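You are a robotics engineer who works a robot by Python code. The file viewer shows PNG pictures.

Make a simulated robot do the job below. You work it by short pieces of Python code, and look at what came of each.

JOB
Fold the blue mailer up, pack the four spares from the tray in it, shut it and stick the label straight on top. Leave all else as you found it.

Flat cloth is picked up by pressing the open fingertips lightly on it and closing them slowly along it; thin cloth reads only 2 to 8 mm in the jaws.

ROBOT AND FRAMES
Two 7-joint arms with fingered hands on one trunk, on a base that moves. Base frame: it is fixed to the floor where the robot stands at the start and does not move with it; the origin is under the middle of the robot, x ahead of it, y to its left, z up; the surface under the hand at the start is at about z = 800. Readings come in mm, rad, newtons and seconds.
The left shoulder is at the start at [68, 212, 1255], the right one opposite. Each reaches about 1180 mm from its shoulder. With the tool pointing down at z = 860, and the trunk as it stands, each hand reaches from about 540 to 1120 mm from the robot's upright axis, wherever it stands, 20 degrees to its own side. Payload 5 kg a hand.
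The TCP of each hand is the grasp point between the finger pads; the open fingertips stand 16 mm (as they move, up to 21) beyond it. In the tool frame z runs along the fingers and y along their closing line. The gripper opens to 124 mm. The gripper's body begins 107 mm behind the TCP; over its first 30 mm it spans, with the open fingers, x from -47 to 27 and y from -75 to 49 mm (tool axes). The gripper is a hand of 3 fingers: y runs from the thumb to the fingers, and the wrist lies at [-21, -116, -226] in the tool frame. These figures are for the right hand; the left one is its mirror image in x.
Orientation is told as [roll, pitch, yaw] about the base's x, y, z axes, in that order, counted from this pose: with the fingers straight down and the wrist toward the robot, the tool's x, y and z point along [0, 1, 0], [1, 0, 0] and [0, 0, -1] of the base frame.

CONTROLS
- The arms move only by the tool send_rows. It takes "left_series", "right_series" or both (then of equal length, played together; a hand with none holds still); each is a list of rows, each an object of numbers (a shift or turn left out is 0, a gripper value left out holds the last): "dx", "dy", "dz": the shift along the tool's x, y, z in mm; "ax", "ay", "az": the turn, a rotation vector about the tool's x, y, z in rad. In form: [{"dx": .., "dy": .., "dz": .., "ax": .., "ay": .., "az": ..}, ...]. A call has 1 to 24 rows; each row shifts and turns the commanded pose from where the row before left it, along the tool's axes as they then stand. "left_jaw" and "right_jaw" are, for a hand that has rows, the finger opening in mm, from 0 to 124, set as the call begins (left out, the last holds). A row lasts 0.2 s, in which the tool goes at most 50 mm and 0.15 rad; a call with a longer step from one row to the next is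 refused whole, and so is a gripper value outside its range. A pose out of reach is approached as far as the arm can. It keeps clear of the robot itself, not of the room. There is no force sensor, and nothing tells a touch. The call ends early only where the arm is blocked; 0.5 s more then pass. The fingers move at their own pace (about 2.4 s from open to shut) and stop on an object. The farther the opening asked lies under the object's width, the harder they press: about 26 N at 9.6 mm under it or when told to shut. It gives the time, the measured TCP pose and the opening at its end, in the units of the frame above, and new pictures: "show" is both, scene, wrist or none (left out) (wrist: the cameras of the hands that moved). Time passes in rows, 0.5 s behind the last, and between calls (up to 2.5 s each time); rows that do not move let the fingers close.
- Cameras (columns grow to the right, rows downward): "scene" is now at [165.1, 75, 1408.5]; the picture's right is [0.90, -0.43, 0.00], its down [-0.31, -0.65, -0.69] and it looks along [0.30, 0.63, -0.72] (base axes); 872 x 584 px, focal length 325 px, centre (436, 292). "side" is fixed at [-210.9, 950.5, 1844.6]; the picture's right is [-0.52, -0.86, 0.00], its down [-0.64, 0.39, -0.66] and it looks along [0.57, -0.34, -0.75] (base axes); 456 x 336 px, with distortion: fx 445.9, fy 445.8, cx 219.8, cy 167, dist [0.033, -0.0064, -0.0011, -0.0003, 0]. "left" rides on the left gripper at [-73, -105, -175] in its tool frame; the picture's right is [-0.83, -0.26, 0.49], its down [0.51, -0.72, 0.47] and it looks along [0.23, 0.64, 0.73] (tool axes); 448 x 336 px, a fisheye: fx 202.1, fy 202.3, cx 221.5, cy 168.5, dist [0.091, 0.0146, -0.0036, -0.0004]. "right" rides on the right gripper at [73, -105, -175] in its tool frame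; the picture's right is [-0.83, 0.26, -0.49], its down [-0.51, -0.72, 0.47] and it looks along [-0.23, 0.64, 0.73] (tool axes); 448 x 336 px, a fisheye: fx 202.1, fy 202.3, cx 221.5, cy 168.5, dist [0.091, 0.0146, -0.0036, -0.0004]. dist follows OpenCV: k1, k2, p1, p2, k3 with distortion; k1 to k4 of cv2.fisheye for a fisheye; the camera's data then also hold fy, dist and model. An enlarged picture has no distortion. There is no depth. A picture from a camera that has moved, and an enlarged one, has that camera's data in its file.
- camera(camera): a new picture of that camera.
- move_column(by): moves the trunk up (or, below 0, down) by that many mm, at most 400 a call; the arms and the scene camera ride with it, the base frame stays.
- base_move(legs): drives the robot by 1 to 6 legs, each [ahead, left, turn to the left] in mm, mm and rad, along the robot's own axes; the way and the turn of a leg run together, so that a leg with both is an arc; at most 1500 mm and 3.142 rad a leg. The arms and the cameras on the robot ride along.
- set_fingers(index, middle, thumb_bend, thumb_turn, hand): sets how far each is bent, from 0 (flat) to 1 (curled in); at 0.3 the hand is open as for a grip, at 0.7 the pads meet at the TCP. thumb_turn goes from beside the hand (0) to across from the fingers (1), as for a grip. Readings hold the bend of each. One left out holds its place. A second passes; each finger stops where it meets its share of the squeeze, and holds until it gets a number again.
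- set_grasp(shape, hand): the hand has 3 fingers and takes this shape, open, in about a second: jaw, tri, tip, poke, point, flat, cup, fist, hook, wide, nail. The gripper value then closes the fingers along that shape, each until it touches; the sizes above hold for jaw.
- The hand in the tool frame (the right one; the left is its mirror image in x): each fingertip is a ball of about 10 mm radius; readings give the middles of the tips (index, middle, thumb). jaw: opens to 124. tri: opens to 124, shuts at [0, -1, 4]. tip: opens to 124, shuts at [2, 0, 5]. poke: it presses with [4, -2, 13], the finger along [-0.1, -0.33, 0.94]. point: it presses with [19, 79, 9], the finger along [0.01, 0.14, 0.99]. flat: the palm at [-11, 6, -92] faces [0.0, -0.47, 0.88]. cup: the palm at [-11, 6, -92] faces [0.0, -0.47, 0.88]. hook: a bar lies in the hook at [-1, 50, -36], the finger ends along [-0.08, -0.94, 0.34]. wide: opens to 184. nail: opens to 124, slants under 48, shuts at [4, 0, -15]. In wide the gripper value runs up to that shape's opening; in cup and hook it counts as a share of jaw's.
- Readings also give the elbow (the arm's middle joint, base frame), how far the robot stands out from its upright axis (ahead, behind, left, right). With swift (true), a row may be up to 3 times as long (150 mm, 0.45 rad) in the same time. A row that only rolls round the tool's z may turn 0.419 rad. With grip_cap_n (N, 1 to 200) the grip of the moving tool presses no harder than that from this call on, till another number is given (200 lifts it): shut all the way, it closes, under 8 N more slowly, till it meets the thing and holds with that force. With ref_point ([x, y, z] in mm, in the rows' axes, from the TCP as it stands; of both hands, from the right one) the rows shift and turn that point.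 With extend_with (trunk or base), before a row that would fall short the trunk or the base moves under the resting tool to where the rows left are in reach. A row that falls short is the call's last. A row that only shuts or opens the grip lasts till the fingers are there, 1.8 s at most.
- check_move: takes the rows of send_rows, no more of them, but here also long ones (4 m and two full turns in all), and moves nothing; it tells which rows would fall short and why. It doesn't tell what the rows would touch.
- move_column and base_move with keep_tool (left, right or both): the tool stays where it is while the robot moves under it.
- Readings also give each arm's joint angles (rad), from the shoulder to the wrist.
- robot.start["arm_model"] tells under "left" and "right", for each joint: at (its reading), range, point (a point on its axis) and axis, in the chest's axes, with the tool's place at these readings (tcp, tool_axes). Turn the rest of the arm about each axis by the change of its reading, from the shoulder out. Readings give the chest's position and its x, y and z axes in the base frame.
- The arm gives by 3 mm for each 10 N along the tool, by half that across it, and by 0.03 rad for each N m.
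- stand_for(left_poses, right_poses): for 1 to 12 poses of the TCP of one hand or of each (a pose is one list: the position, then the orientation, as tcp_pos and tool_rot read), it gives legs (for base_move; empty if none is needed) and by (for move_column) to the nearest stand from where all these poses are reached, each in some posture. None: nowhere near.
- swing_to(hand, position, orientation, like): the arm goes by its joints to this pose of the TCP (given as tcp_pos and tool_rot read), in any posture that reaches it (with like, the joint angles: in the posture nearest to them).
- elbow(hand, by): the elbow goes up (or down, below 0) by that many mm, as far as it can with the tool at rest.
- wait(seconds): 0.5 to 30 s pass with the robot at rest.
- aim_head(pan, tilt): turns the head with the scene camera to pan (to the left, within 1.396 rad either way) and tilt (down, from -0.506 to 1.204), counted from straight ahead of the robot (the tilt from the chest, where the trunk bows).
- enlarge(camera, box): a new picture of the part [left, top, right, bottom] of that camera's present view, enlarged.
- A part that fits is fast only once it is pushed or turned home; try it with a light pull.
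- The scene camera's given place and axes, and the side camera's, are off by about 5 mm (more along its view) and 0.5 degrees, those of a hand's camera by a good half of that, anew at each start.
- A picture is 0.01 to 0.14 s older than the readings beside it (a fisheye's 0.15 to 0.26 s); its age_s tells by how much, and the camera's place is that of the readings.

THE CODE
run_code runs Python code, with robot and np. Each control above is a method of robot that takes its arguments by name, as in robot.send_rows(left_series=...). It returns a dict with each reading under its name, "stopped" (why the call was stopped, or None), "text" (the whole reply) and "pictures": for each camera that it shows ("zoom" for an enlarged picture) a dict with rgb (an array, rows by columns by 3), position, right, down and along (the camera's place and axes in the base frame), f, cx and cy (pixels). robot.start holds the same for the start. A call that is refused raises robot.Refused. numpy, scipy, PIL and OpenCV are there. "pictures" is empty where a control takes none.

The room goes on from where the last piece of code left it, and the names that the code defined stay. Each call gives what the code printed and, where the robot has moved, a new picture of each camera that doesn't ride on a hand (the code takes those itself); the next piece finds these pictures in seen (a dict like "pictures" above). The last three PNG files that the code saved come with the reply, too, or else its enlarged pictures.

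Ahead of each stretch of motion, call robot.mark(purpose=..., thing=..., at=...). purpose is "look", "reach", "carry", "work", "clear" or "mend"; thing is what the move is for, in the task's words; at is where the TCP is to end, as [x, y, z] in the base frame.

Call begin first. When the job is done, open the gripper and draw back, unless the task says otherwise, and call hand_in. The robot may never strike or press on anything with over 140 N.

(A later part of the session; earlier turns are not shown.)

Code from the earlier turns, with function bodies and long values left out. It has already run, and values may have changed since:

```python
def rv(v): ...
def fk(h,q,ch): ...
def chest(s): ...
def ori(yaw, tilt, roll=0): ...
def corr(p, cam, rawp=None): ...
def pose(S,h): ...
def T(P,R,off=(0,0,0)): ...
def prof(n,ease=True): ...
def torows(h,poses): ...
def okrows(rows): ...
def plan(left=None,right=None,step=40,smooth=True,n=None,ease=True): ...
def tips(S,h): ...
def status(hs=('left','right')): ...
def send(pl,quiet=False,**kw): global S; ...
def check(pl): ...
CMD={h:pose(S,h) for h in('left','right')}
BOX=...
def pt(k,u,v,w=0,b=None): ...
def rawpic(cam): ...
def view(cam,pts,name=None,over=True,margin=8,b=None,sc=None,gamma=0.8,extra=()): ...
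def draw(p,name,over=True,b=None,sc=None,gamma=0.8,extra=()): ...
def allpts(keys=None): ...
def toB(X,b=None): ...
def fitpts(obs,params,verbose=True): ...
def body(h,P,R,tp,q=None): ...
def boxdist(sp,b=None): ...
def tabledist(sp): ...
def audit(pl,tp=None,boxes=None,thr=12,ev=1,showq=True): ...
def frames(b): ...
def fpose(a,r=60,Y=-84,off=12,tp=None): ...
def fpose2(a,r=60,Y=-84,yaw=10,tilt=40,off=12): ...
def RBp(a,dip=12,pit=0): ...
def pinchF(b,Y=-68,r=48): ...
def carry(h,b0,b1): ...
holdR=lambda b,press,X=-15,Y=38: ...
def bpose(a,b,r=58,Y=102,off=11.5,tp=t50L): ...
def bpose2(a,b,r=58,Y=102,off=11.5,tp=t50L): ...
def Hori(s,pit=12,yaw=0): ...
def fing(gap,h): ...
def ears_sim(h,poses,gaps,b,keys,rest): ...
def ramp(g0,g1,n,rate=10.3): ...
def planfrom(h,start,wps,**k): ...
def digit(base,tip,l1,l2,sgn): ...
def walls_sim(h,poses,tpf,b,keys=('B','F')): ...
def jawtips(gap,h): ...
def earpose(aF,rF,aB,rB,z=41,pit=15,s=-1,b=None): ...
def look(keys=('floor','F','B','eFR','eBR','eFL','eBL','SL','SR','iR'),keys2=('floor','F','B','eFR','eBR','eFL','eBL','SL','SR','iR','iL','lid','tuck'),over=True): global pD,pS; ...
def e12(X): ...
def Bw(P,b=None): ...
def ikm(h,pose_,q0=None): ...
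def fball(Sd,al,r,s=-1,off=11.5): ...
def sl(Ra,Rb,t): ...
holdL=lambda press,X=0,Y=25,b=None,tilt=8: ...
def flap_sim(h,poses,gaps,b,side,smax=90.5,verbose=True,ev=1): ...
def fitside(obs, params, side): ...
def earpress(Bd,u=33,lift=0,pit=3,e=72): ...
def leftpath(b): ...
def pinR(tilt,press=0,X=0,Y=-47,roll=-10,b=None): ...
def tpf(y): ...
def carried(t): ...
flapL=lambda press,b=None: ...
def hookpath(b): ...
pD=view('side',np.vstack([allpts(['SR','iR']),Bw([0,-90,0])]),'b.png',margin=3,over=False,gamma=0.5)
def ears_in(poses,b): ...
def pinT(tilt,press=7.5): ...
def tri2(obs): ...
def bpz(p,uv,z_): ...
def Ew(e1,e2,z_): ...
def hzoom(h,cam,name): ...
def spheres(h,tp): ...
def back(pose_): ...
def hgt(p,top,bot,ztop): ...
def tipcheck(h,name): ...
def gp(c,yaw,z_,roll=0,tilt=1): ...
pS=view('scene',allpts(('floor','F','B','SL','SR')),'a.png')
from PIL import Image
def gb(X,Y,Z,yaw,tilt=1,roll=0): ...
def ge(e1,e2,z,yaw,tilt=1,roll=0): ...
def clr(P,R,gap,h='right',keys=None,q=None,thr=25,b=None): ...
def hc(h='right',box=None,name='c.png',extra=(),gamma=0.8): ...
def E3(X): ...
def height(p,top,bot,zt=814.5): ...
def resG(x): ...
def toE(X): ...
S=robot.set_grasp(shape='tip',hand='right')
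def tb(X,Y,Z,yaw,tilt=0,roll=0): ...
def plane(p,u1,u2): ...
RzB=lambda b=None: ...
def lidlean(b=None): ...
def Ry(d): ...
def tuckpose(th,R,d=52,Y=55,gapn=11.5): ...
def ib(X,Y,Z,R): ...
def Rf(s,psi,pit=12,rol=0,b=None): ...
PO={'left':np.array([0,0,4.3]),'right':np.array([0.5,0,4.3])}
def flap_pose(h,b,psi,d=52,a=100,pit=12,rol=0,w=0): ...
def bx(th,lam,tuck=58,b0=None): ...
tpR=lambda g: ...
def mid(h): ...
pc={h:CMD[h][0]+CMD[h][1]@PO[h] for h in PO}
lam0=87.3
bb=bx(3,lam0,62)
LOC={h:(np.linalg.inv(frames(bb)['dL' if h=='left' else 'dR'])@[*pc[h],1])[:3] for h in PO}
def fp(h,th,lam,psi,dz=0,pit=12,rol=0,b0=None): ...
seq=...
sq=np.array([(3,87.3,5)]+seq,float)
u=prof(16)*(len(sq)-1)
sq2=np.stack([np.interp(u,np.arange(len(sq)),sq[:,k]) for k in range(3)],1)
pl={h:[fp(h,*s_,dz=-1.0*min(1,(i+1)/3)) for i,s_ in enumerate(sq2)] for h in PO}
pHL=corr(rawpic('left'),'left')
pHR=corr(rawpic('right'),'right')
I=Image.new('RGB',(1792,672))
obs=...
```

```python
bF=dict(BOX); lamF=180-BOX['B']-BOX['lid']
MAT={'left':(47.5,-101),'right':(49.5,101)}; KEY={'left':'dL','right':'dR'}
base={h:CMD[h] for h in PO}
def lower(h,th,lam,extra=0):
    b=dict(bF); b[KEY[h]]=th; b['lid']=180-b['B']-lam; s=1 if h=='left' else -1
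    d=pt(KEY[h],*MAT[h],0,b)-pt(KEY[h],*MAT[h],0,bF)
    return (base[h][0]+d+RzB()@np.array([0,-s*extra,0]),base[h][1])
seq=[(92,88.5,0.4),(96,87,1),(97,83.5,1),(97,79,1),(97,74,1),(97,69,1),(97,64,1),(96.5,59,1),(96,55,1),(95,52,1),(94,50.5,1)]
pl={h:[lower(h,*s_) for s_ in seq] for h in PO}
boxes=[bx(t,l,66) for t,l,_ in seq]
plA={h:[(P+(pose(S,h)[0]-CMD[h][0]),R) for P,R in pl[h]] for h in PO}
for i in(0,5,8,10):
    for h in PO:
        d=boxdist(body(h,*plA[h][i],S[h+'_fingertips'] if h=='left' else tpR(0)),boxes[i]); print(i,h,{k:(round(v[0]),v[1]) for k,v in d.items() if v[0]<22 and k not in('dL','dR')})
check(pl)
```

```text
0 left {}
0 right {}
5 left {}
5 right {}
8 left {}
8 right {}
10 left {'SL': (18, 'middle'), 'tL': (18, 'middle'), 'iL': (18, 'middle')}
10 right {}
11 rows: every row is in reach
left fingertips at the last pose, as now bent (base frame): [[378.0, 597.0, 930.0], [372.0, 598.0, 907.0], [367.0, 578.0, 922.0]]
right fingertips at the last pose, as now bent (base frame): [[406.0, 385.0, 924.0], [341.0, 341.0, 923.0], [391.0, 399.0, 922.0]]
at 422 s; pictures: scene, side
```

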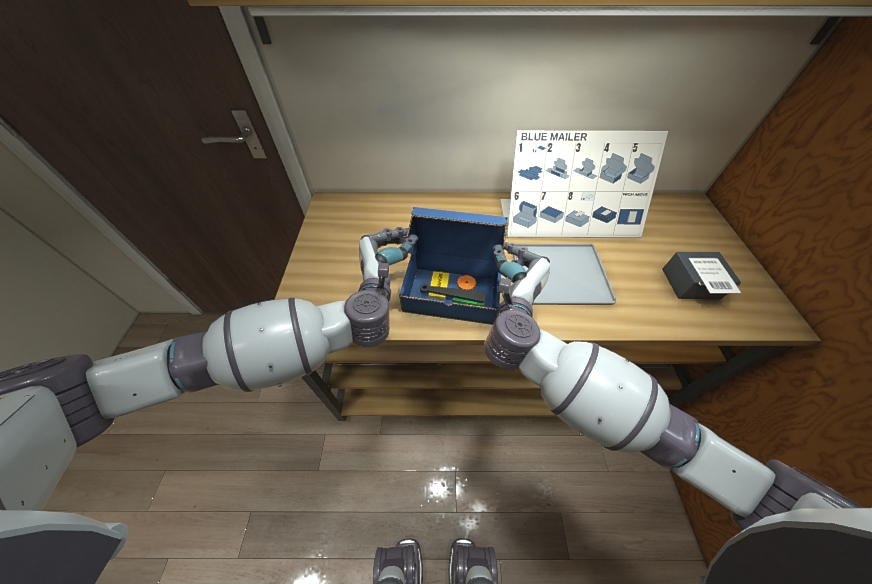

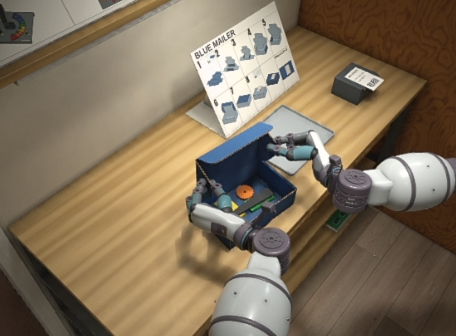

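```python
seq=[(92,88.5,0.4),(96,87,1),(97,84,1),(97,80,1),(97,75.5,1),(97,71.5,1),(97,69,1)]
pl={h:[lower(h,*s_) for s_ in seq] for h in PO}
robot.mark(purpose='work',thing='lid of the blue mailer',at=[float(x) for x in lower('right',94,47,1)[0]])
send(pl)
BOX.update(bx(96,70,66))
pA=view('scene',allpts(('dL',)),'a.png',margin=10,extra=tips(S,'left'),gamma=0.6)
pB=view('scene',allpts(('dR',)),'b.png',margin=10,extra=tips(S,'right'),gamma=0.6)
pC=view('side',allpts(('dL','dR','F')),'c.png',margin=6,gamma=0.6)
for h,k in(('left','dL'),('right','dR')): print(h,(np.c_[tips(S,h),np.ones(3)]@np.linalg.inv(frames(BOX)[k]).T)[:,:3].round(1).tolist())
```

```text
left P [386.9 600.  954.8] err [-3.2  5.1  2.6] [ 0.  -1.   1.4] gap 0.1 bend [0.69, 0.7, 0.66, 1.0] elb [-156.5, 901.3, 1073.2] 
   tips [[397.0, 604.2, 962.8], [391.7, 606.7, 938.9], [383.3, 582.0, 952.9]] tool [[-9.3, 7.8, 6.0], [15.3, 7.9, 4.9], [1.0, -18.0, 3.9]] 
   q [0.819, 0.763, -1.365, 1.974, 2.447, 1.138, -0.014]
right P [417.1 384.6 954.1] err [-1.8 -6.1  3. ] [-0.  -0.4 -1.1] gap 0.0 bend [0.66, 1.0, 0.67, 1.0] elb [33.7, -85.7, 984.3] 
   tips [[426.8, 383.2, 957.3], [358.9, 341.4, 956.5], [408.2, 402.0, 952.4]] tool [[4.5, 7.2, 5.9], [-12.3, -3.0, -71.4], [-0.8, -19.1, 4.3]] 
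   q [0.389, 0.661, -0.904, 2.056, 2.316, 1.293, -0.232]
left [[39.6, -106.6, -6.0], [52.0, -85.8, -10.5], [60.7, -103.1, 11.9]]
right [[44.5, 102.6, -5.9], [110.1, 126.9, -44.2], [63.0, 103.2, 13.6]]
at 423 s; pictures: scene, side, a.png, b.png, c.png
```

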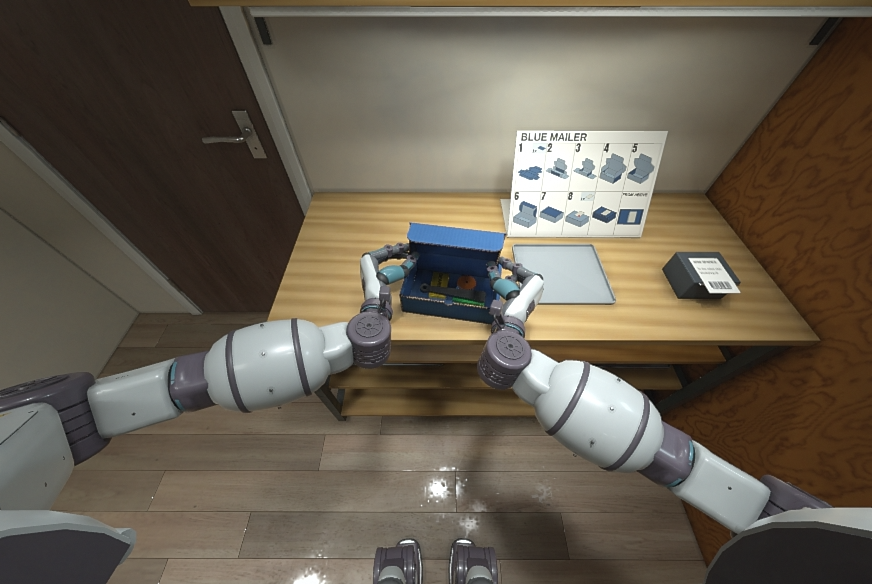

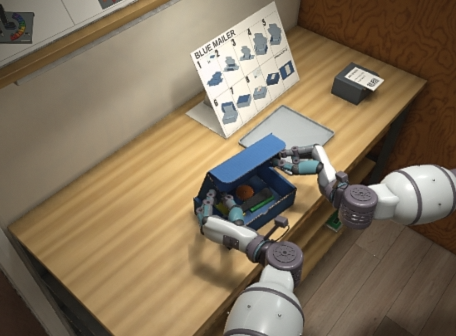

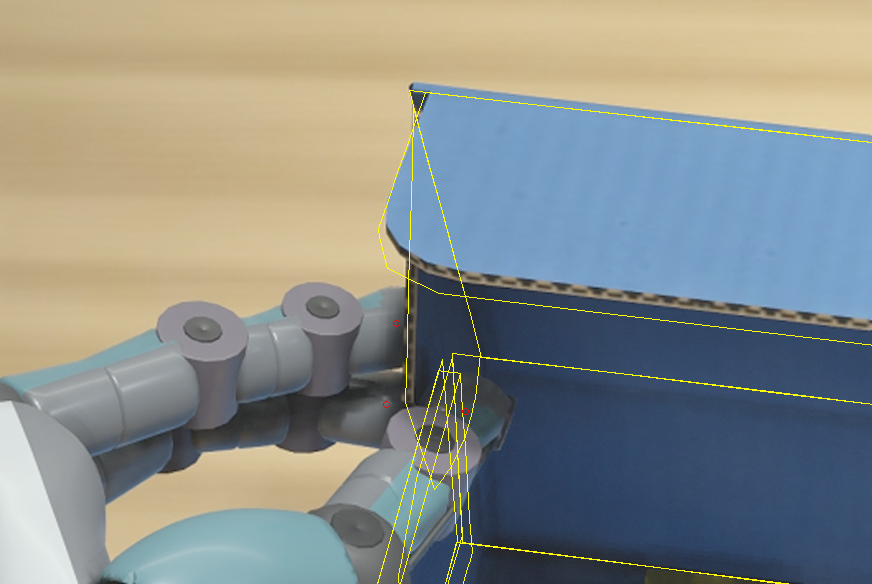

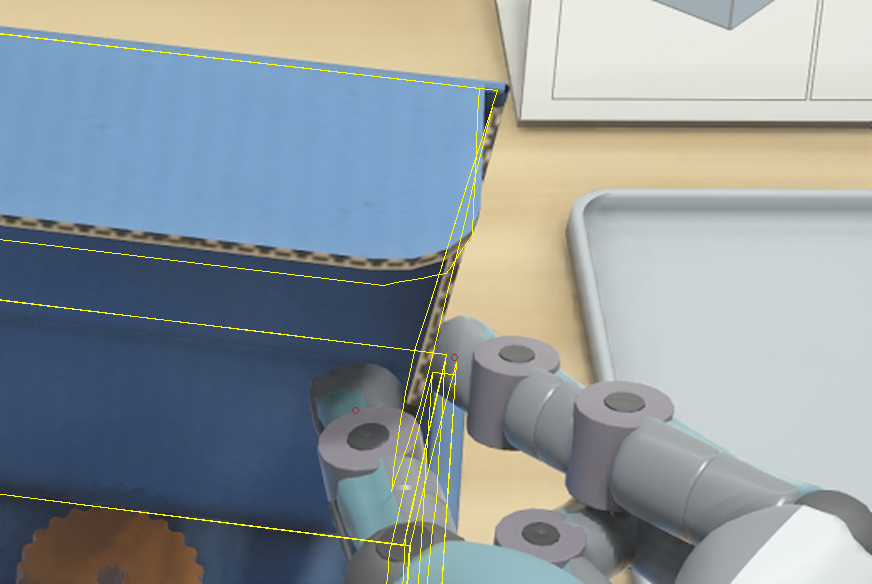

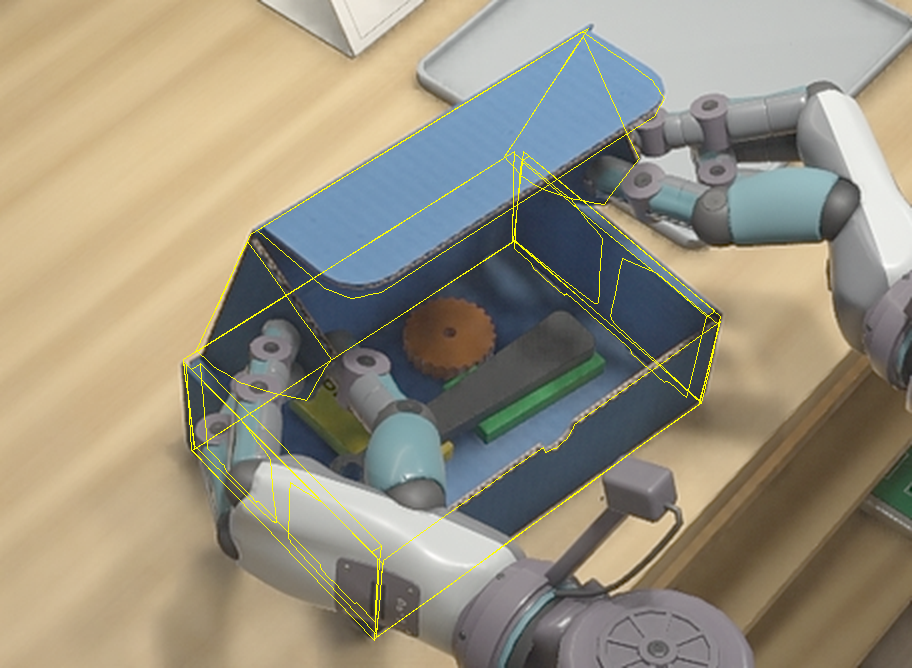

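```python
seq=[(96.5,66.5,1),(96,62,1),(95.5,57.5,1),(95,53,1),(94,49,1),(93,46.5,1),(93,45.5,1)]
pl={h:[lower(h,*s_) for s_ in seq] for h in PO}
send(pl)
BOX.update(bx(93,48,62))
look(('floor','F','lid','tuck','dL','dR'))
for h,k in(('left','dL'),('right','dR')): print(h,(np.c_[tips(S,h),np.ones(3)]@np.linalg.inv(frames(BOX)[k]).T)[:,:3].round(1).tolist())
pHL=corr(rawpic('left'),'left'); pHR=corr(rawpic('right'),'right')
draw(pHL,None,True,None,2); draw(pHR,None,True,None,2)
I=Image.new('RGB',(1792,672))
for k,p in enumerate((pHL,pHR)): I.paste(Image.fromarray((255*(p['rgb']/255.)**0.6).astype(np.uint8)).resize((896,672),Image.LANCZOS),(896*k,0))
I.save('c.png')
```

```text
left P [363.3 598.6 915.9] err [-2.1  4.1  2.3] [-0.1 -0.9  0.9] gap 0.6 bend [0.69, 0.71, 0.66, 1.0] elb [-171.2, 900.7, 1062.0] 
   tips [[373.4, 602.7, 923.9], [366.2, 602.9, 900.3], [359.6, 580.6, 914.1]] tool [[-9.3, 7.8, 6.0], [15.1, 5.0, 4.0], [1.0, -18.0, 3.9]] 
   q [0.77, 0.766, -1.393, 1.946, 2.363, 1.131, 0.051]
right P [395.8 379.9 914.9] err [ 0.1 -3.8  3.1] [-0.  -0.3 -0.8] gap 0.0 bend [0.66, 1.0, 0.67, 1.0] elb [11.1, -92.0, 974.7] 
   tips [[405.5, 378.6, 918.1], [337.8, 336.5, 917.4], [386.9, 397.3, 913.2]] tool [[4.5, 7.2, 5.9], [-12.3, -3.0, -71.4], [-0.8, -19.1, 4.3]] 
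   q [0.333, 0.656, -0.925, 2.021, 2.238, 1.274, -0.164]
L [[-15.0, 114.0, 123.0], [-22.0, 115.0, 100.0], [-32.0, 94.0, 114.0]] R [[-17.0, -113.0, 118.0], [-90.0, -144.0, 117.0], [-32.0, -91.0, 113.0]]
left [[40.4, -100.7, -6.0], [61.4, -87.9, -8.3], [60.6, -104.7, 12.8]]
right [[45.4, 97.3, -5.0], [98.6, 145.8, -39.4], [61.5, 104.1, 15.4]]
at 425 s; pictures: scene, side, a.png, b.png, c.png
```

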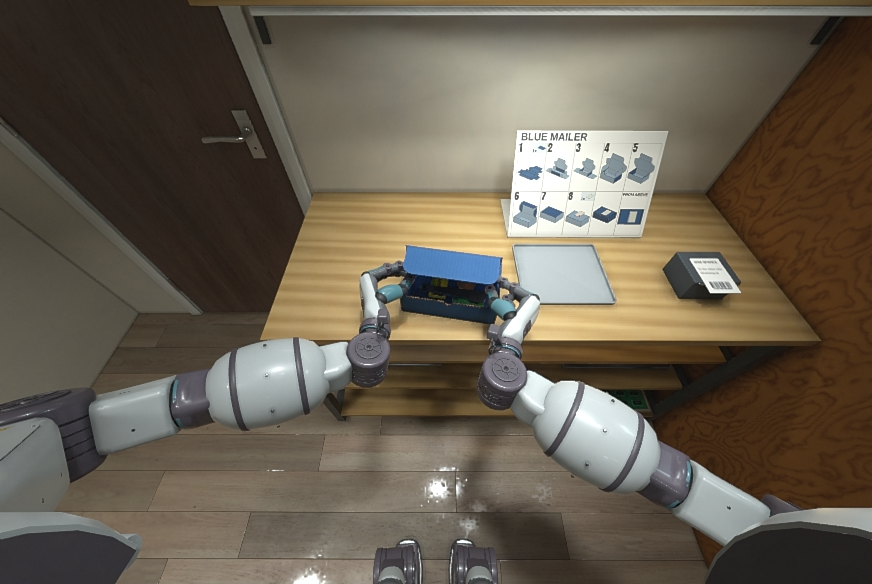

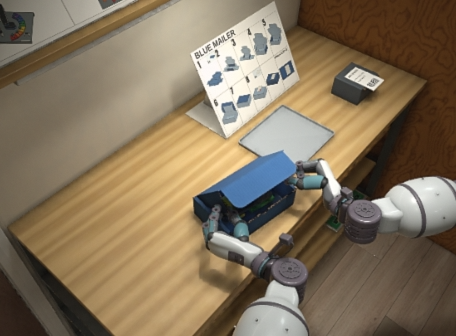

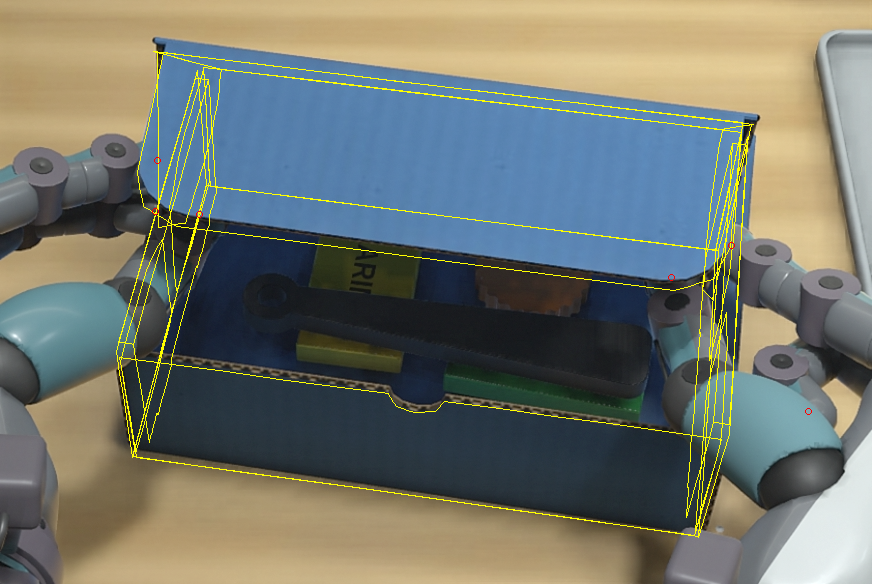

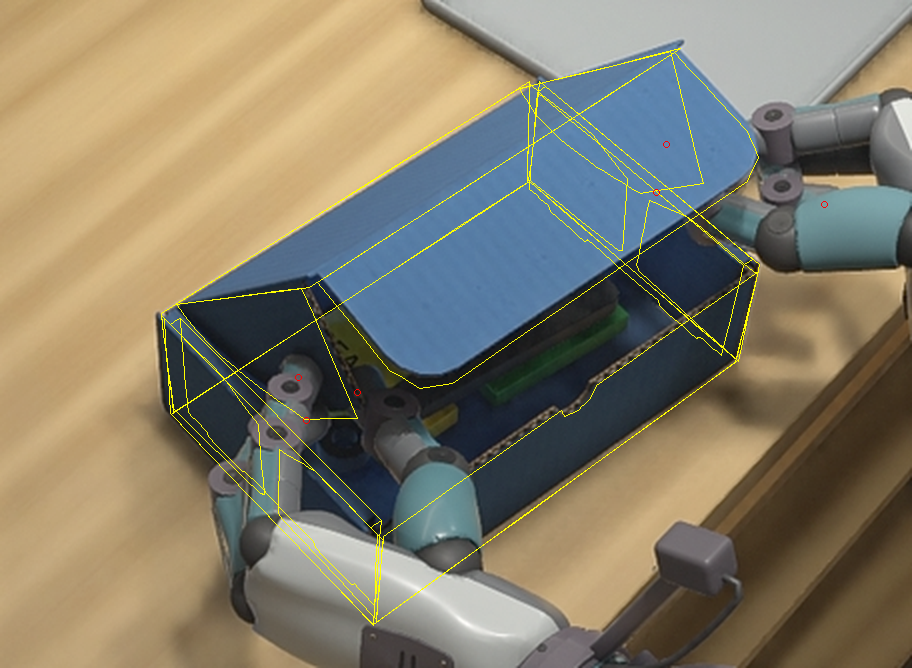

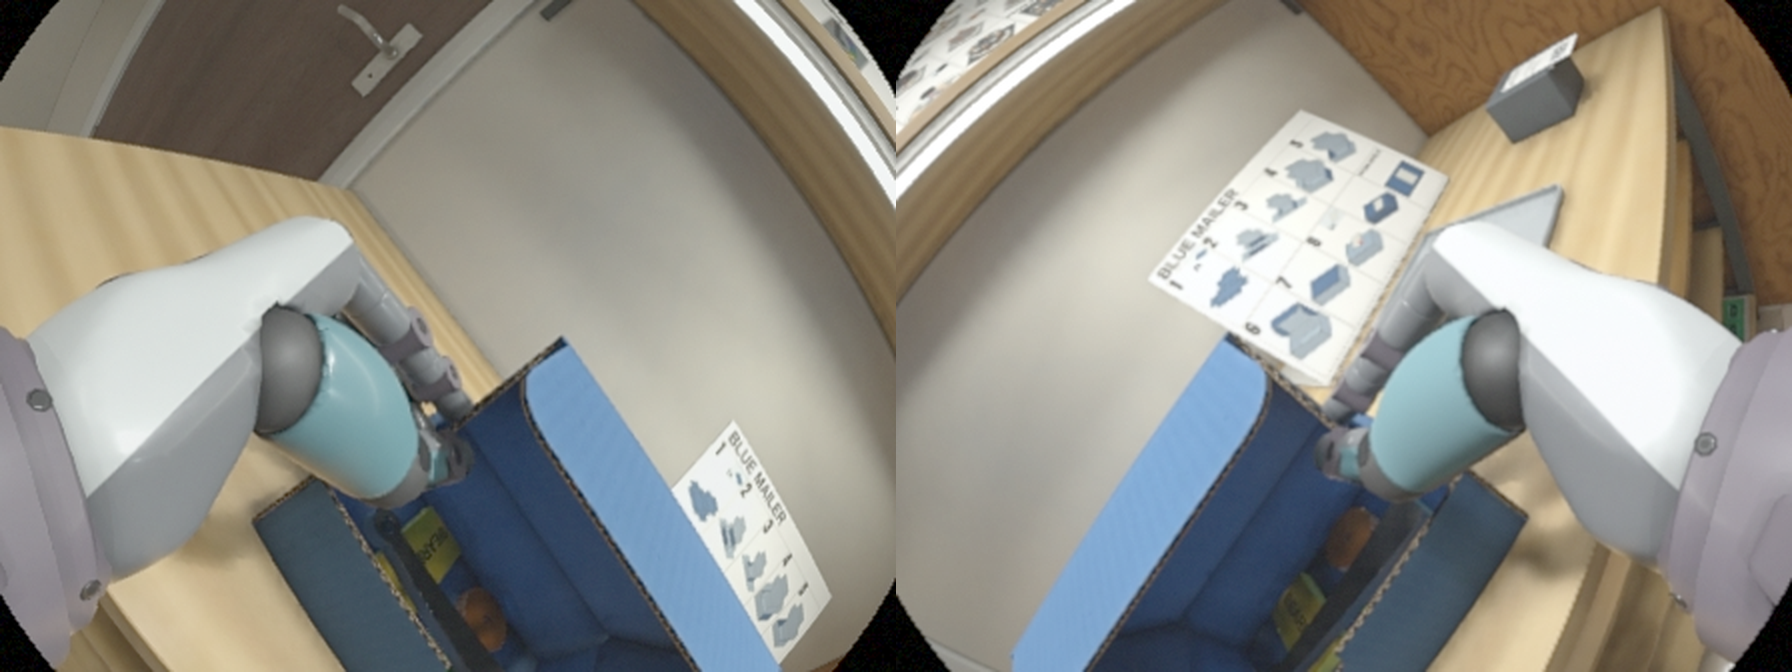

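```python
obs=[(pS,(136,453),'F',(0,-118.3)),(pS,(418,406),'F',(65,0)),(pD,(757,264),'F',(76,118.3)),(pD,(735,357),'F',(0,118.3)),(pD,(575,407),'F',(65,0)),
(pS,(156,42),'lid',(150,110)),(pS,(756,118),'lid',(150,-110)),(pD,(311,279),'lid',(150,110)),(pD,(681,44),'lid',(150,-110)),(pD,(177,303),'lid',(0,110)),
(pS,(190,216),'tuck',(69,88)),(pS,(668,283),'tuck',(69,-88)),(pD,(430,378),'tuck',(69,88))]
fitpts(obs,['x','y','yaw','lid','tuck'])
lamC=180-BOX['B']-BOX['lid']; print('lam',lamC)
def Rc(psi,pit,tilt=0,b=None): return RzB(b)@Ry(-tilt)@rv([0,0,np.radians(-psi)])@Hori(-1,pit,0)
print((RzB().T@Rc(0,72,20)).round(2), ori(0,20,18).round(2))
def straddle(lam,th,a,d,Y=-35,gI=11.5,gT=11.5,pit=72,b0=None):
    b=dict(b0 or BOX); b.update(lid=180-b['B']-lam,tuck=th)
    I=pt('lid',a,Y,-gI,b); Tm=pt('tuck',d,Y,-gT,b); v=RzB(b).T@(I-Tm); D=np.linalg.norm(v)
    tilt=np.degrees(np.arctan2(v[2],v[0])-np.arctan2(2.0,D)*(-1))   # the index tip stands 2 mm beyond the thumb's
    R=Rc(0,pit,tilt,b); return T((I+Tm)/2,R,(0,-0.3,4.3)),D-20.5,tilt,b
for lam,th in((lamC,62),(45,75),(40,90),(35,100),(30,107),(25,108),(20,106)):
    (P,R),g,tl,b=straddle(lam,th,116,40); print(round(lam,1),th,'gap %.1f tilt %.1f'%(g,tl),'tuck tip',toB(pt('tuck',69,0,0,b)).round(),'tips',toB(P+tpR(g)[[0,2]]@R.T).round(1).tolist())
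```

```text
{'x': 407.82, 'y': 491.61, 'yaw': 8.17, 'lid': 45.11, 'tuck': 70.7} res [1.8 0.8 2.1 1.7 0.6 1.5 1.7 3.1 2.5 2.1 3.3 2.7 4.6]
lam 49.010000000000005
[[-0.11  0.94  0.33]
 [ 0.95  0.    0.31]
 [ 0.29  0.34 -0.89]] [[ 0.    0.94  0.34]
 [ 0.95 -0.11  0.29]
 [ 0.31  0.33 -0.89]]
49.0 62 gap 54.8 tilt -14.1 tuck tip [-83.  -0. 174.] tips [[15.1, -34.2, 171.2], [-57.5, -34.8, 191.3]]
45 75 gap 52.3 tilt -3.1 tuck tip [-83.  -0. 147.] tips [[8.5, -34.2, 166.3], [-64.1, -34.8, 171.9]]
40 90 gap 48.2 tilt 10.2 tuck tip [-77.   0. 119.] tips [[0.9, -34.2, 159.5], [-67.1, -34.8, 149.1]]
35 100 gap 44.8 tilt 20.8 tuck tip [-70.  -0.  99.] tips [[-6.1, -34.2, 152.1], [-67.9, -34.8, 130.6]]
30 107 gap 42.2 tilt 29.7 tuck tip [-63.  -0.  84.] tips [[-12.4, -34.2, 144.1], [-67.8, -34.8, 114.5]]
25 108 gap 41.8 tilt 35.3 tuck tip [-62.  -0.  71.] tips [[-18.0, -34.2, 135.5], [-69.9, -34.8, 101.0]]
20 106 gap 42.6 tilt 39.2 tuck tip [-63.  -0.  58.] tips [[-22.9, -34.2, 126.6], [-72.9, -34.8, 88.1]]
at 425 s; pictures: none, as the robot has not moved
```

```python
BOX.update(dL=94,dR=90)
MO=np.array([0,-0.3,4.3])
Pm,Rm=pose(S,'right'); c0=toB(Pm+Rm@MO); print(c0)
(Ps,Rs),g0,tl0,_=straddle(lamC,70.7,115,41,Y=-25,gI=12.5,gT=14); cS=toB(Ps+Rs@MO); print(cS,g0,tl0)
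def mb(X,Y,Z,R): return T(Bw([X,Y,Z]),R,MO)
w=[mb(-52,-128,122,Rc(56,12)),mb(-62,-180,150,Rc(32,14)),mb(-42,-190,205,Rc(6,26,-4)),mb(-26,-120,232,Rc(0,55,-8)),mb(cS[0]-1,-38,212,Rc(0,71,tl0)),(Ps,Rs)]
pr=plan(right=w,step=30)['right']; pr=[CMD['right']]+pr; n=len(pr); print(n)
pl={'right':pr}
audit(pl,tp={'right':lambda i:tpR(min(54,25+10*i))},thr=14,showq=False); check(pl)
r=robot.check_move(right_series=torows('right',pr[:24])); print({k:v for k,v in r.items() if k not in('pictures','text')})
```

```text
[ -24.32 -106.45  113.52]
[-21.48 -25.   178.85] 56.852874397540646 -10.513597707133762
21
0 r dR 0 index
1 r dR 11 thumb
19 r lid 8 index; r tuck 12 thumb
20 r lid 1 index; r tuck 1 thumb
21 rows: right hand would fall short: row 14, 15, 16, 17, 18, 19 (row 14: joint 3, 5 at its end (1 is at the shoulder); short by 9.0 mm and 0.07 rad; another posture of the arm reaches the last pose; with extend_with the robot looks for a place from which the rows are in reach)
right fingertips at the last pose, as now bent (base frame): [[396.0, 469.0, 978.0], [404.0, 430.0, 1046.0], [371.0, 460.0, 983.0]]
{'stopped': None, 'right hand would fall short': 'row 14, 15, 16, 17, 18, 19 (row 14: joint 3, 5 at its end (1 is at the shoulder); short by 9.0 mm and 0.07 rad; another posture of the arm reaches the last pose; with extend_with the robot looks for a place from which the rows are in reach)', 'right fingertips at the last pose, as now bent (base frame)': [[396.0, 469.0, 978.0], [404.0, 430.0, 1046.0], [371.0, 460.0, 983.0]]}
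at 425 s; pictures: scene, side
```

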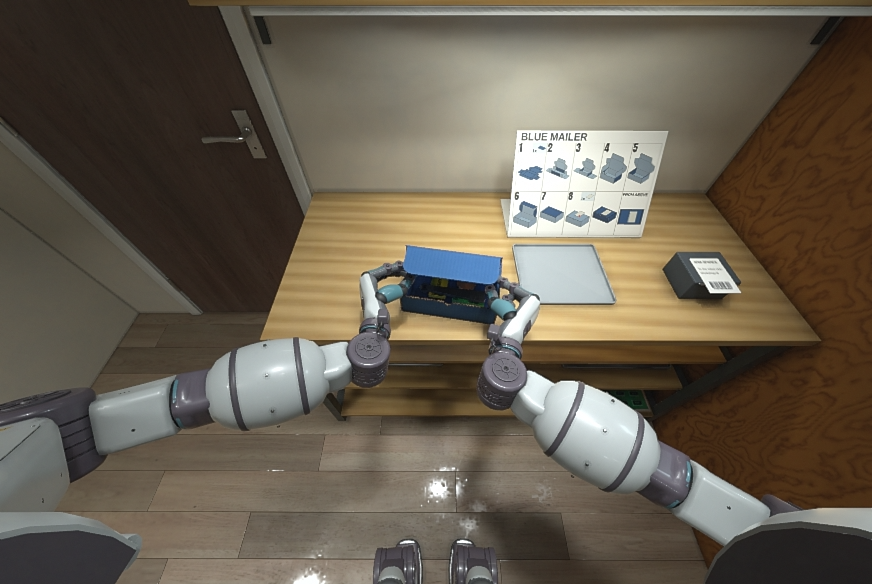

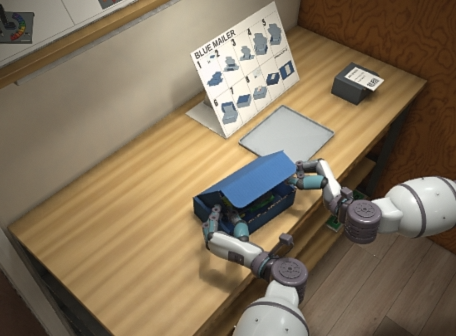

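```python
ch=chest(S); q=np.array(S['right_joint angles']); p_,R_,pts,axs=fk('right',q,ch)
print('j7 axis in tool',(R_.T@axs[6]).round(2),'forearm (box)',(RzB().T@axs[4]).round(2),'j7 (box)',(RzB().T@axs[6]).round(2),'j6',(RzB().T@axs[5]).round(2),'elbow',toB(pts[3]).round(),'wrist',toB(pts[5]).round(),'sh',toB(pts[1]).round())
def tryp(w,step=30):
    pr=plan(right=w,step=step)['right']; n=len(pr)
    idx=np.unique(np.linspace(0,n-1,min(n,24)).round().astype(int))
    r=robot.check_move(right_series=torows('right',[pr[i] for i in idx])); t=r['text'].split('\n')[0][:130]
    return n,t
tail=[mb(-26,-120,232,Rc(0,55,-8)),mb(cS[0]-1,-38,212,Rc(0,71,tl0)),(Ps,Rs)]
for nm,mid_ in {
 'a':[mb(-62,-175,140,Rc(30,12)),mb(-45,-185,170,Rc(0,12)),mb(-35,-170,212,Rc(-3,32,-4))],
 'b':[mb(-62,-175,140,Rc(30,4)),mb(-45,-185,170,Rc(0,4)),mb(-35,-170,212,Rc(-5,30,-4))],
 'c':[mb(-62,-175,140,Rc(30,20)),mb(-45,-185,170,Rc(-5,20)),mb(-35,-170,212,Rc(-8,38,-4))],
 'd':[mb(-62,-175,150,Rc(30,0,8)),mb(-45,-185,190,Rc(0,5,8)),mb(-35,-170,218,Rc(-8,30,4))],
 'e':[mb(-62,-175,150,Rc(30,10,15)),mb(-45,-185,190,Rc(0,15,15)),mb(-35,-170,218,Rc(-8,35,6))],
 }.items():
    print(nm,tryp([mb(-52,-128,122,Rc(56,12))]+mid_+tail))
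```

```text
j7 axis in tool [0.  0.6 0.8] forearm (box) [ 0.4   0.92 -0.01] j7 (box) [ 0.98 -0.11 -0.16] j6 [-0.15  0.05 -0.99] elbow [-475. -522.  176.] wrist [-282. -125.  139.] sh [-599. -270.  565.]
a (23, 'every row is in reach')
b (25, 'every row is in reach')
c (23, 'every row is in reach')
d (26, 'every row is in reach')
e (25, 'every row is in reach')
at 425 s; pictures: scene, side
```

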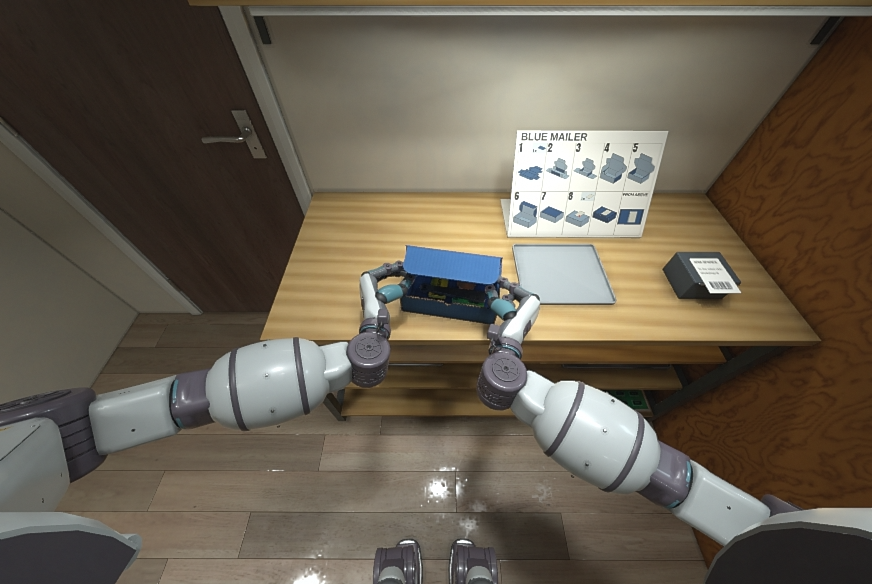

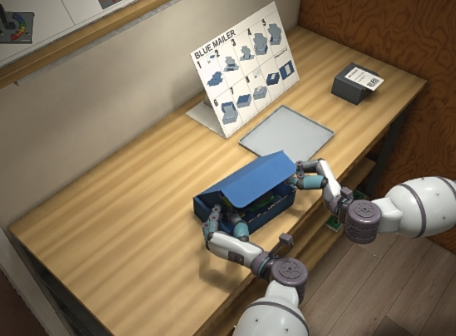

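```python
w=[mb(-52,-128,122,Rc(56,12)),mb(-62,-178,140,Rc(30,11)),mb(-45,-190,170,Rc(0,11)),mb(-35,-175,214,Rc(-3,32,-4)),mb(-26,-115,236,Rc(0,55,-8)),mb(cS[0]-1,-36,214,Rc(0,71,tl0))]
pr=plan(right=w,step=30)['right']; pr=[CMD['right']]+pr; n=len(pr); print(n)
pl={'right':pr}
audit(pl,tp={'right':lambda i:tpR(min(54,25+10*i))},thr=14,showq=False); check(pl)
r=robot.check_move(right_series=torows('right',pr))
if 'every row' in r['text']:
    robot.mark(purpose='reach',thing='lid and tuck flap of the blue mailer',at=[float(x) for x in Ps])
    send(pl,right_jaw=55,grip_cap_n=30)
    status(('left',))
    look(('floor','F','lid','tuck','dL','dR'))
    pH=hc('right',[100,100,340,330]); draw(pH,'c.png',True,None,2)
```

```text
23
0 r dR 0 index
1 r dR 11 thumb
23 rows: every row is in reach
right fingertips at the last pose, as now bent (base frame): [[397.0, 458.0, 1013.0], [405.0, 418.0, 1081.0], [372.0, 449.0, 1018.0]]
right P [ 390.9  451.7 1019.9] err [-1.   0.2  1.5] [ 0.1 -0.1 -0.1] gap 55.7 bend [0.51, 0.93, 0.52, 1.0] elb [273.3, -84.5, 1318.4] 
   tips [[425.3, 457.6, 1009.0], [400.5, 421.6, 1069.3], [352.6, 447.0, 1024.8]] tool [[-0.5, 36.3, 4.5], [-13.2, -3.8, -57.0], [0.0, -38.8, 2.3]] 
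   q [1.611, 0.873, -1.682, 2.066, 0.92, -1.089, 1.672]
left P [365.5 595.4 915. ] err [0.1 0.9 1.4] [-0.1 -0.3  0.3] gap 0.0 bend [0.7, 0.71, 0.67, 1.0] elb [-168.3, 894.2, 1065.0] 
   tips [[374.5, 597.2, 920.7], [369.3, 600.0, 899.6], [362.2, 577.8, 915.5]] tool [[-7.1, 5.3, 6.2], [14.8, 5.7, 4.7], [-1.3, -17.4, 3.9]] 
   q [0.771, 0.764, -1.395, 1.943, 2.374, 1.121, 0.044]
L [[-18.0, 109.0, 120.0], [-23.0, 113.0, 99.0], [-33.0, 92.0, 115.0]] R [[12.0, -36.0, 208.0], [-17.0, -68.0, 269.0], [-61.0, -36.0, 224.0]]
at 432 s; pictures: scene, side, a.png, b.png, c.png
```

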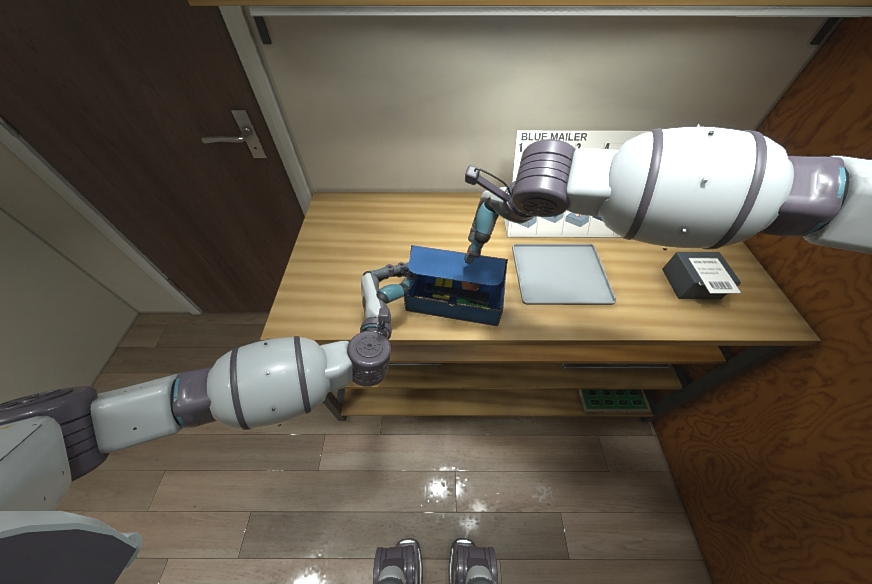

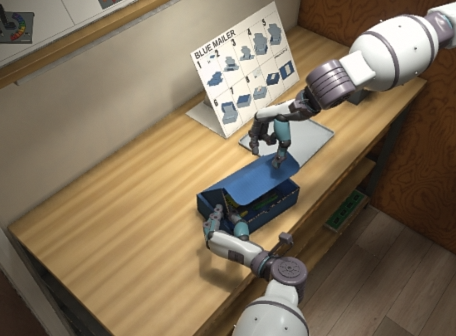

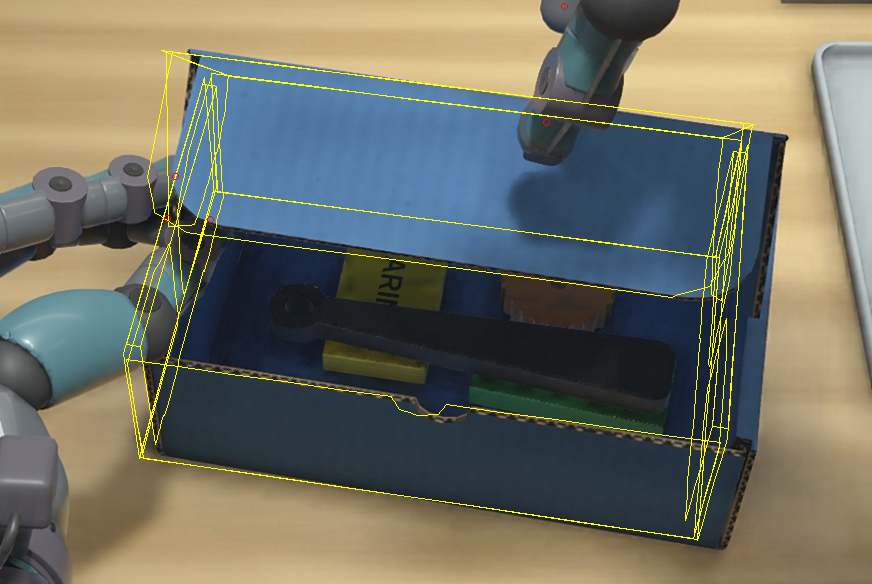

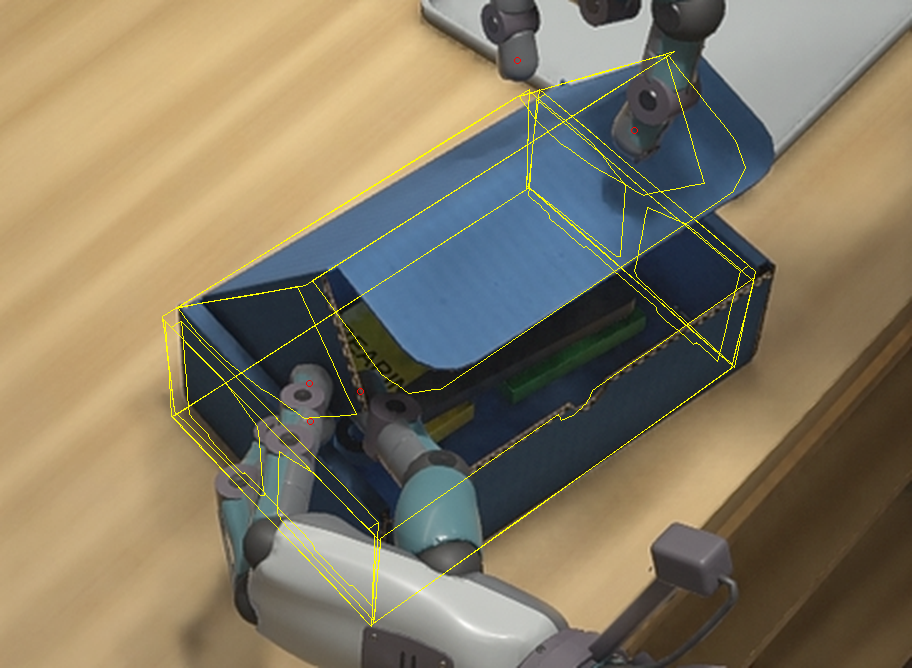

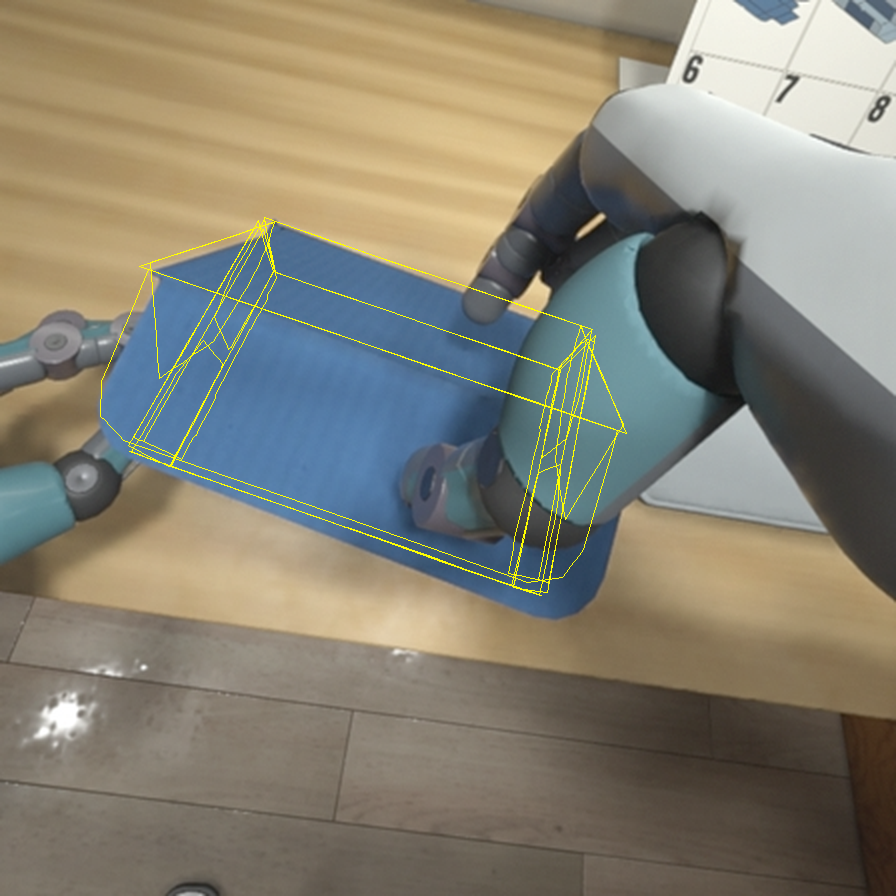

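```python
obs=[(pS,(163,453),'F',(0,-118.3)),(pS,(444,420),'F',(65,0)),(pS,(722,547),'F',(0,118.3)),(pS,(745,451),'F',(76,118.3)),(pS,(147,360),'F',(76,-118.3)),
(pD,(768,269),'F',(76,118.3)),(pD,(751,362),'F',(0,118.3)),(pD,(585,405),'F',(65,0)),
(pS,(191,52),'lid',(150,110)),(pS,(784,137),'lid',(150,-110)),(pD,(331,271),'lid',(150,110)),(pD,(203,297),'lid',(0,110)),(pH,(152,277),'lid',(150,110)),(pH,(274,223),'lid',(0,110)),
(pS,(222,231),'tuck',(69,88)),(pS,(700,298),'tuck',(69,-88)),(pD,(452,368),'tuck',(69,88)),(pH,(535,616),'tuck',(69,-88)),(pH,(140,460),'tuck',(69,88)),
(pD,(362,408),'dL',(66,-120)),(pS,(754,318),'dR',(66,120))]
fitpts(obs,['x','y','yaw','lid','tuck','dL','dR'])
lamC=180-BOX['B']-BOX['lid']; print('lam',lamC)
look(('floor','F','lid','tuck','dL','dR'))
pC=view('side',allpts(('dL','SL')),'c.png',margin=4,gamma=0.55,over=False)
print((np.c_[tips(S,'left'),np.ones(3)]@np.linalg.inv(frames(BOX)['dL']).T)[:,:3].round(1).tolist())
```

```text
{'x': 408.08, 'y': 481.52, 'yaw': 7.59, 'lid': 45.45, 'tuck': 64.67, 'dL': 89.46, 'dR': 87.24} res [ 3.6  1.5  2.9  0.5  1.2  2.   1.8  2.2  2.2  1.3  3.6  4.1  3.3 11.   4.9  1.3  5.2  7.6  3.4  2.   2.4]
lam 48.67
L [[-18.0, 119.0, 120.0], [-23.0, 123.0, 99.0], [-33.0, 102.0, 115.0]] R [[14.0, -26.0, 208.0], [-15.0, -58.0, 269.0], [-60.0, -27.0, 224.0]]
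[[46.1, -99.6, -8.7], [63.7, -86.9, -11.9], [60.5, -105.4, 9.1]]
at 432 s; pictures: a.png, b.png, c.png
```

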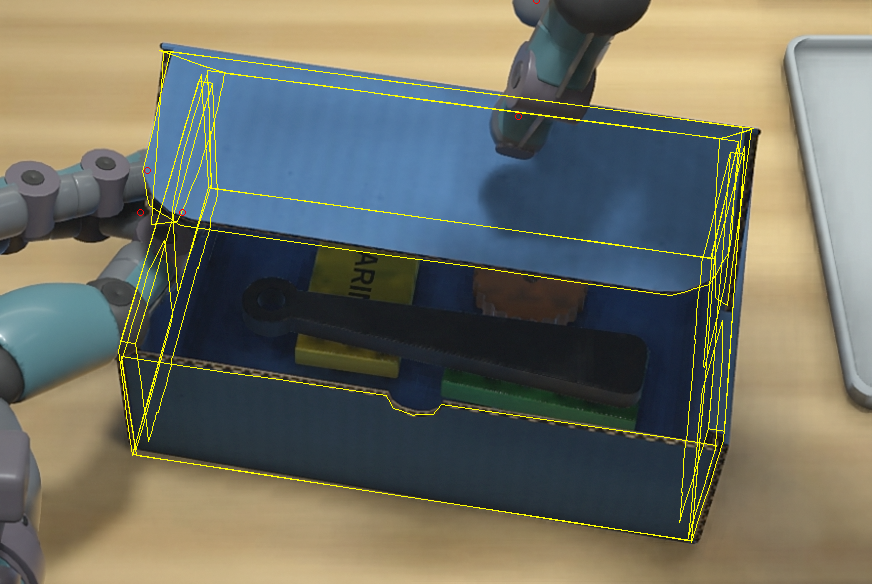

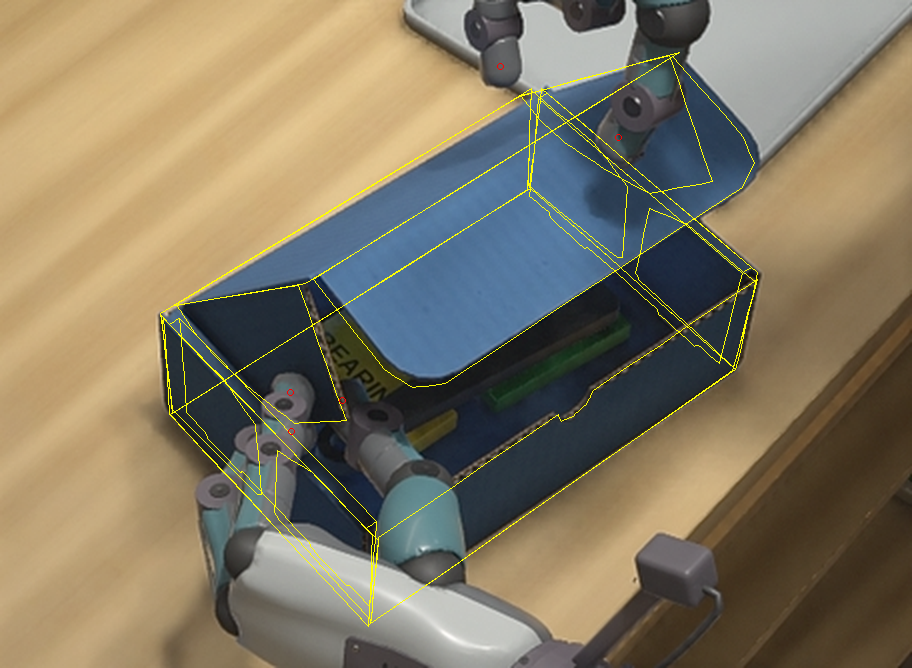

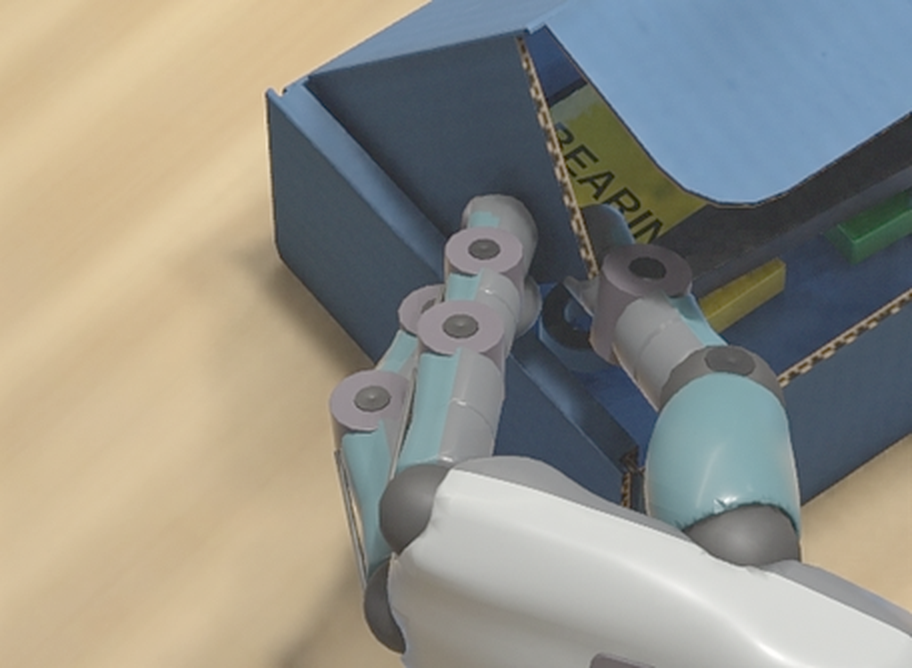

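```python
(Ps,Rs),g0,tl0,_=straddle(lamC,65,116,41,Y=-18,gI=12.3,gT=13.5); print(g0,tl0)
bias=pose(S,'right')[0]-CMD['right'][0]; print(bias)
pl=plan(right=[(Ps-bias*0.5,Rs)],n=3)
robot.mark(purpose='reach',thing='lid and tuck flap of the blue mailer',at=[float(x) for x in Ps])
send(pl)
def loc(h,k): return (np.c_[tips(S,h),np.ones(3)]@np.linalg.inv(frames(BOX)[k]).T)[:,:3].round(1)
print('index in lid',loc('right','lid')[0],'thumb in tuck',loc('right','tuck')[2])
def RLf(psi,pit=12): return RzB()@rv([0,0,np.radians(psi)])@Hori(1,pit,0)
PLc,RLc=CMD['left']; cL=toB(PLc+RLc@MO); print(cL)
wl=[T(Bw(cL+[-36,24,8]),RLc,MO),T(Bw([-82,195,150]),RLf(42,14),MO)]
pL=plan(left=wl,step=26)['left']; pL=[CMD['left']]+pL
audit({'left':pL},tp={'left':jawtips(28,'left'),'right':tpR(55)},thr=12,showq=False); check({'left':pL})
```

```text
56.66567093930949 -12.643730904817042
[-1.01  0.16  1.46]
right P [387.8 459.3 985.4] err [-2.3 -0.2  1.2] [ 0.2 -0.1  0.3] gap 55.6 bend [0.51, 0.93, 0.52, 1.0] elb [279.8, -71.0, 1301.3] 
   tips [[421.8, 465.0, 973.2], [399.1, 430.2, 1035.0], [349.7, 454.7, 991.7]] tool [[-0.5, 36.3, 4.5], [-13.2, -3.8, -57.0], [0.0, -38.8, 2.3]] 
   q [1.581, 0.834, -1.707, 2.021, 0.915, -1.075, 1.676]
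index in lid [119.6 -18.2 -10.7] thumb in tuck [ 42.2 -18.8 -15. ]
[-23.93 115.18 112.2 ]
0 l dL 2 thumb
1 l dL -0 thumb
7 rows: every row is in reach
left fingertips at the last pose, as now bent (base frame): [[307.0, 666.0, 957.0], [304.0, 670.0, 935.0], [290.0, 651.0, 950.0]]
at 433 s; pictures: scene, side
```

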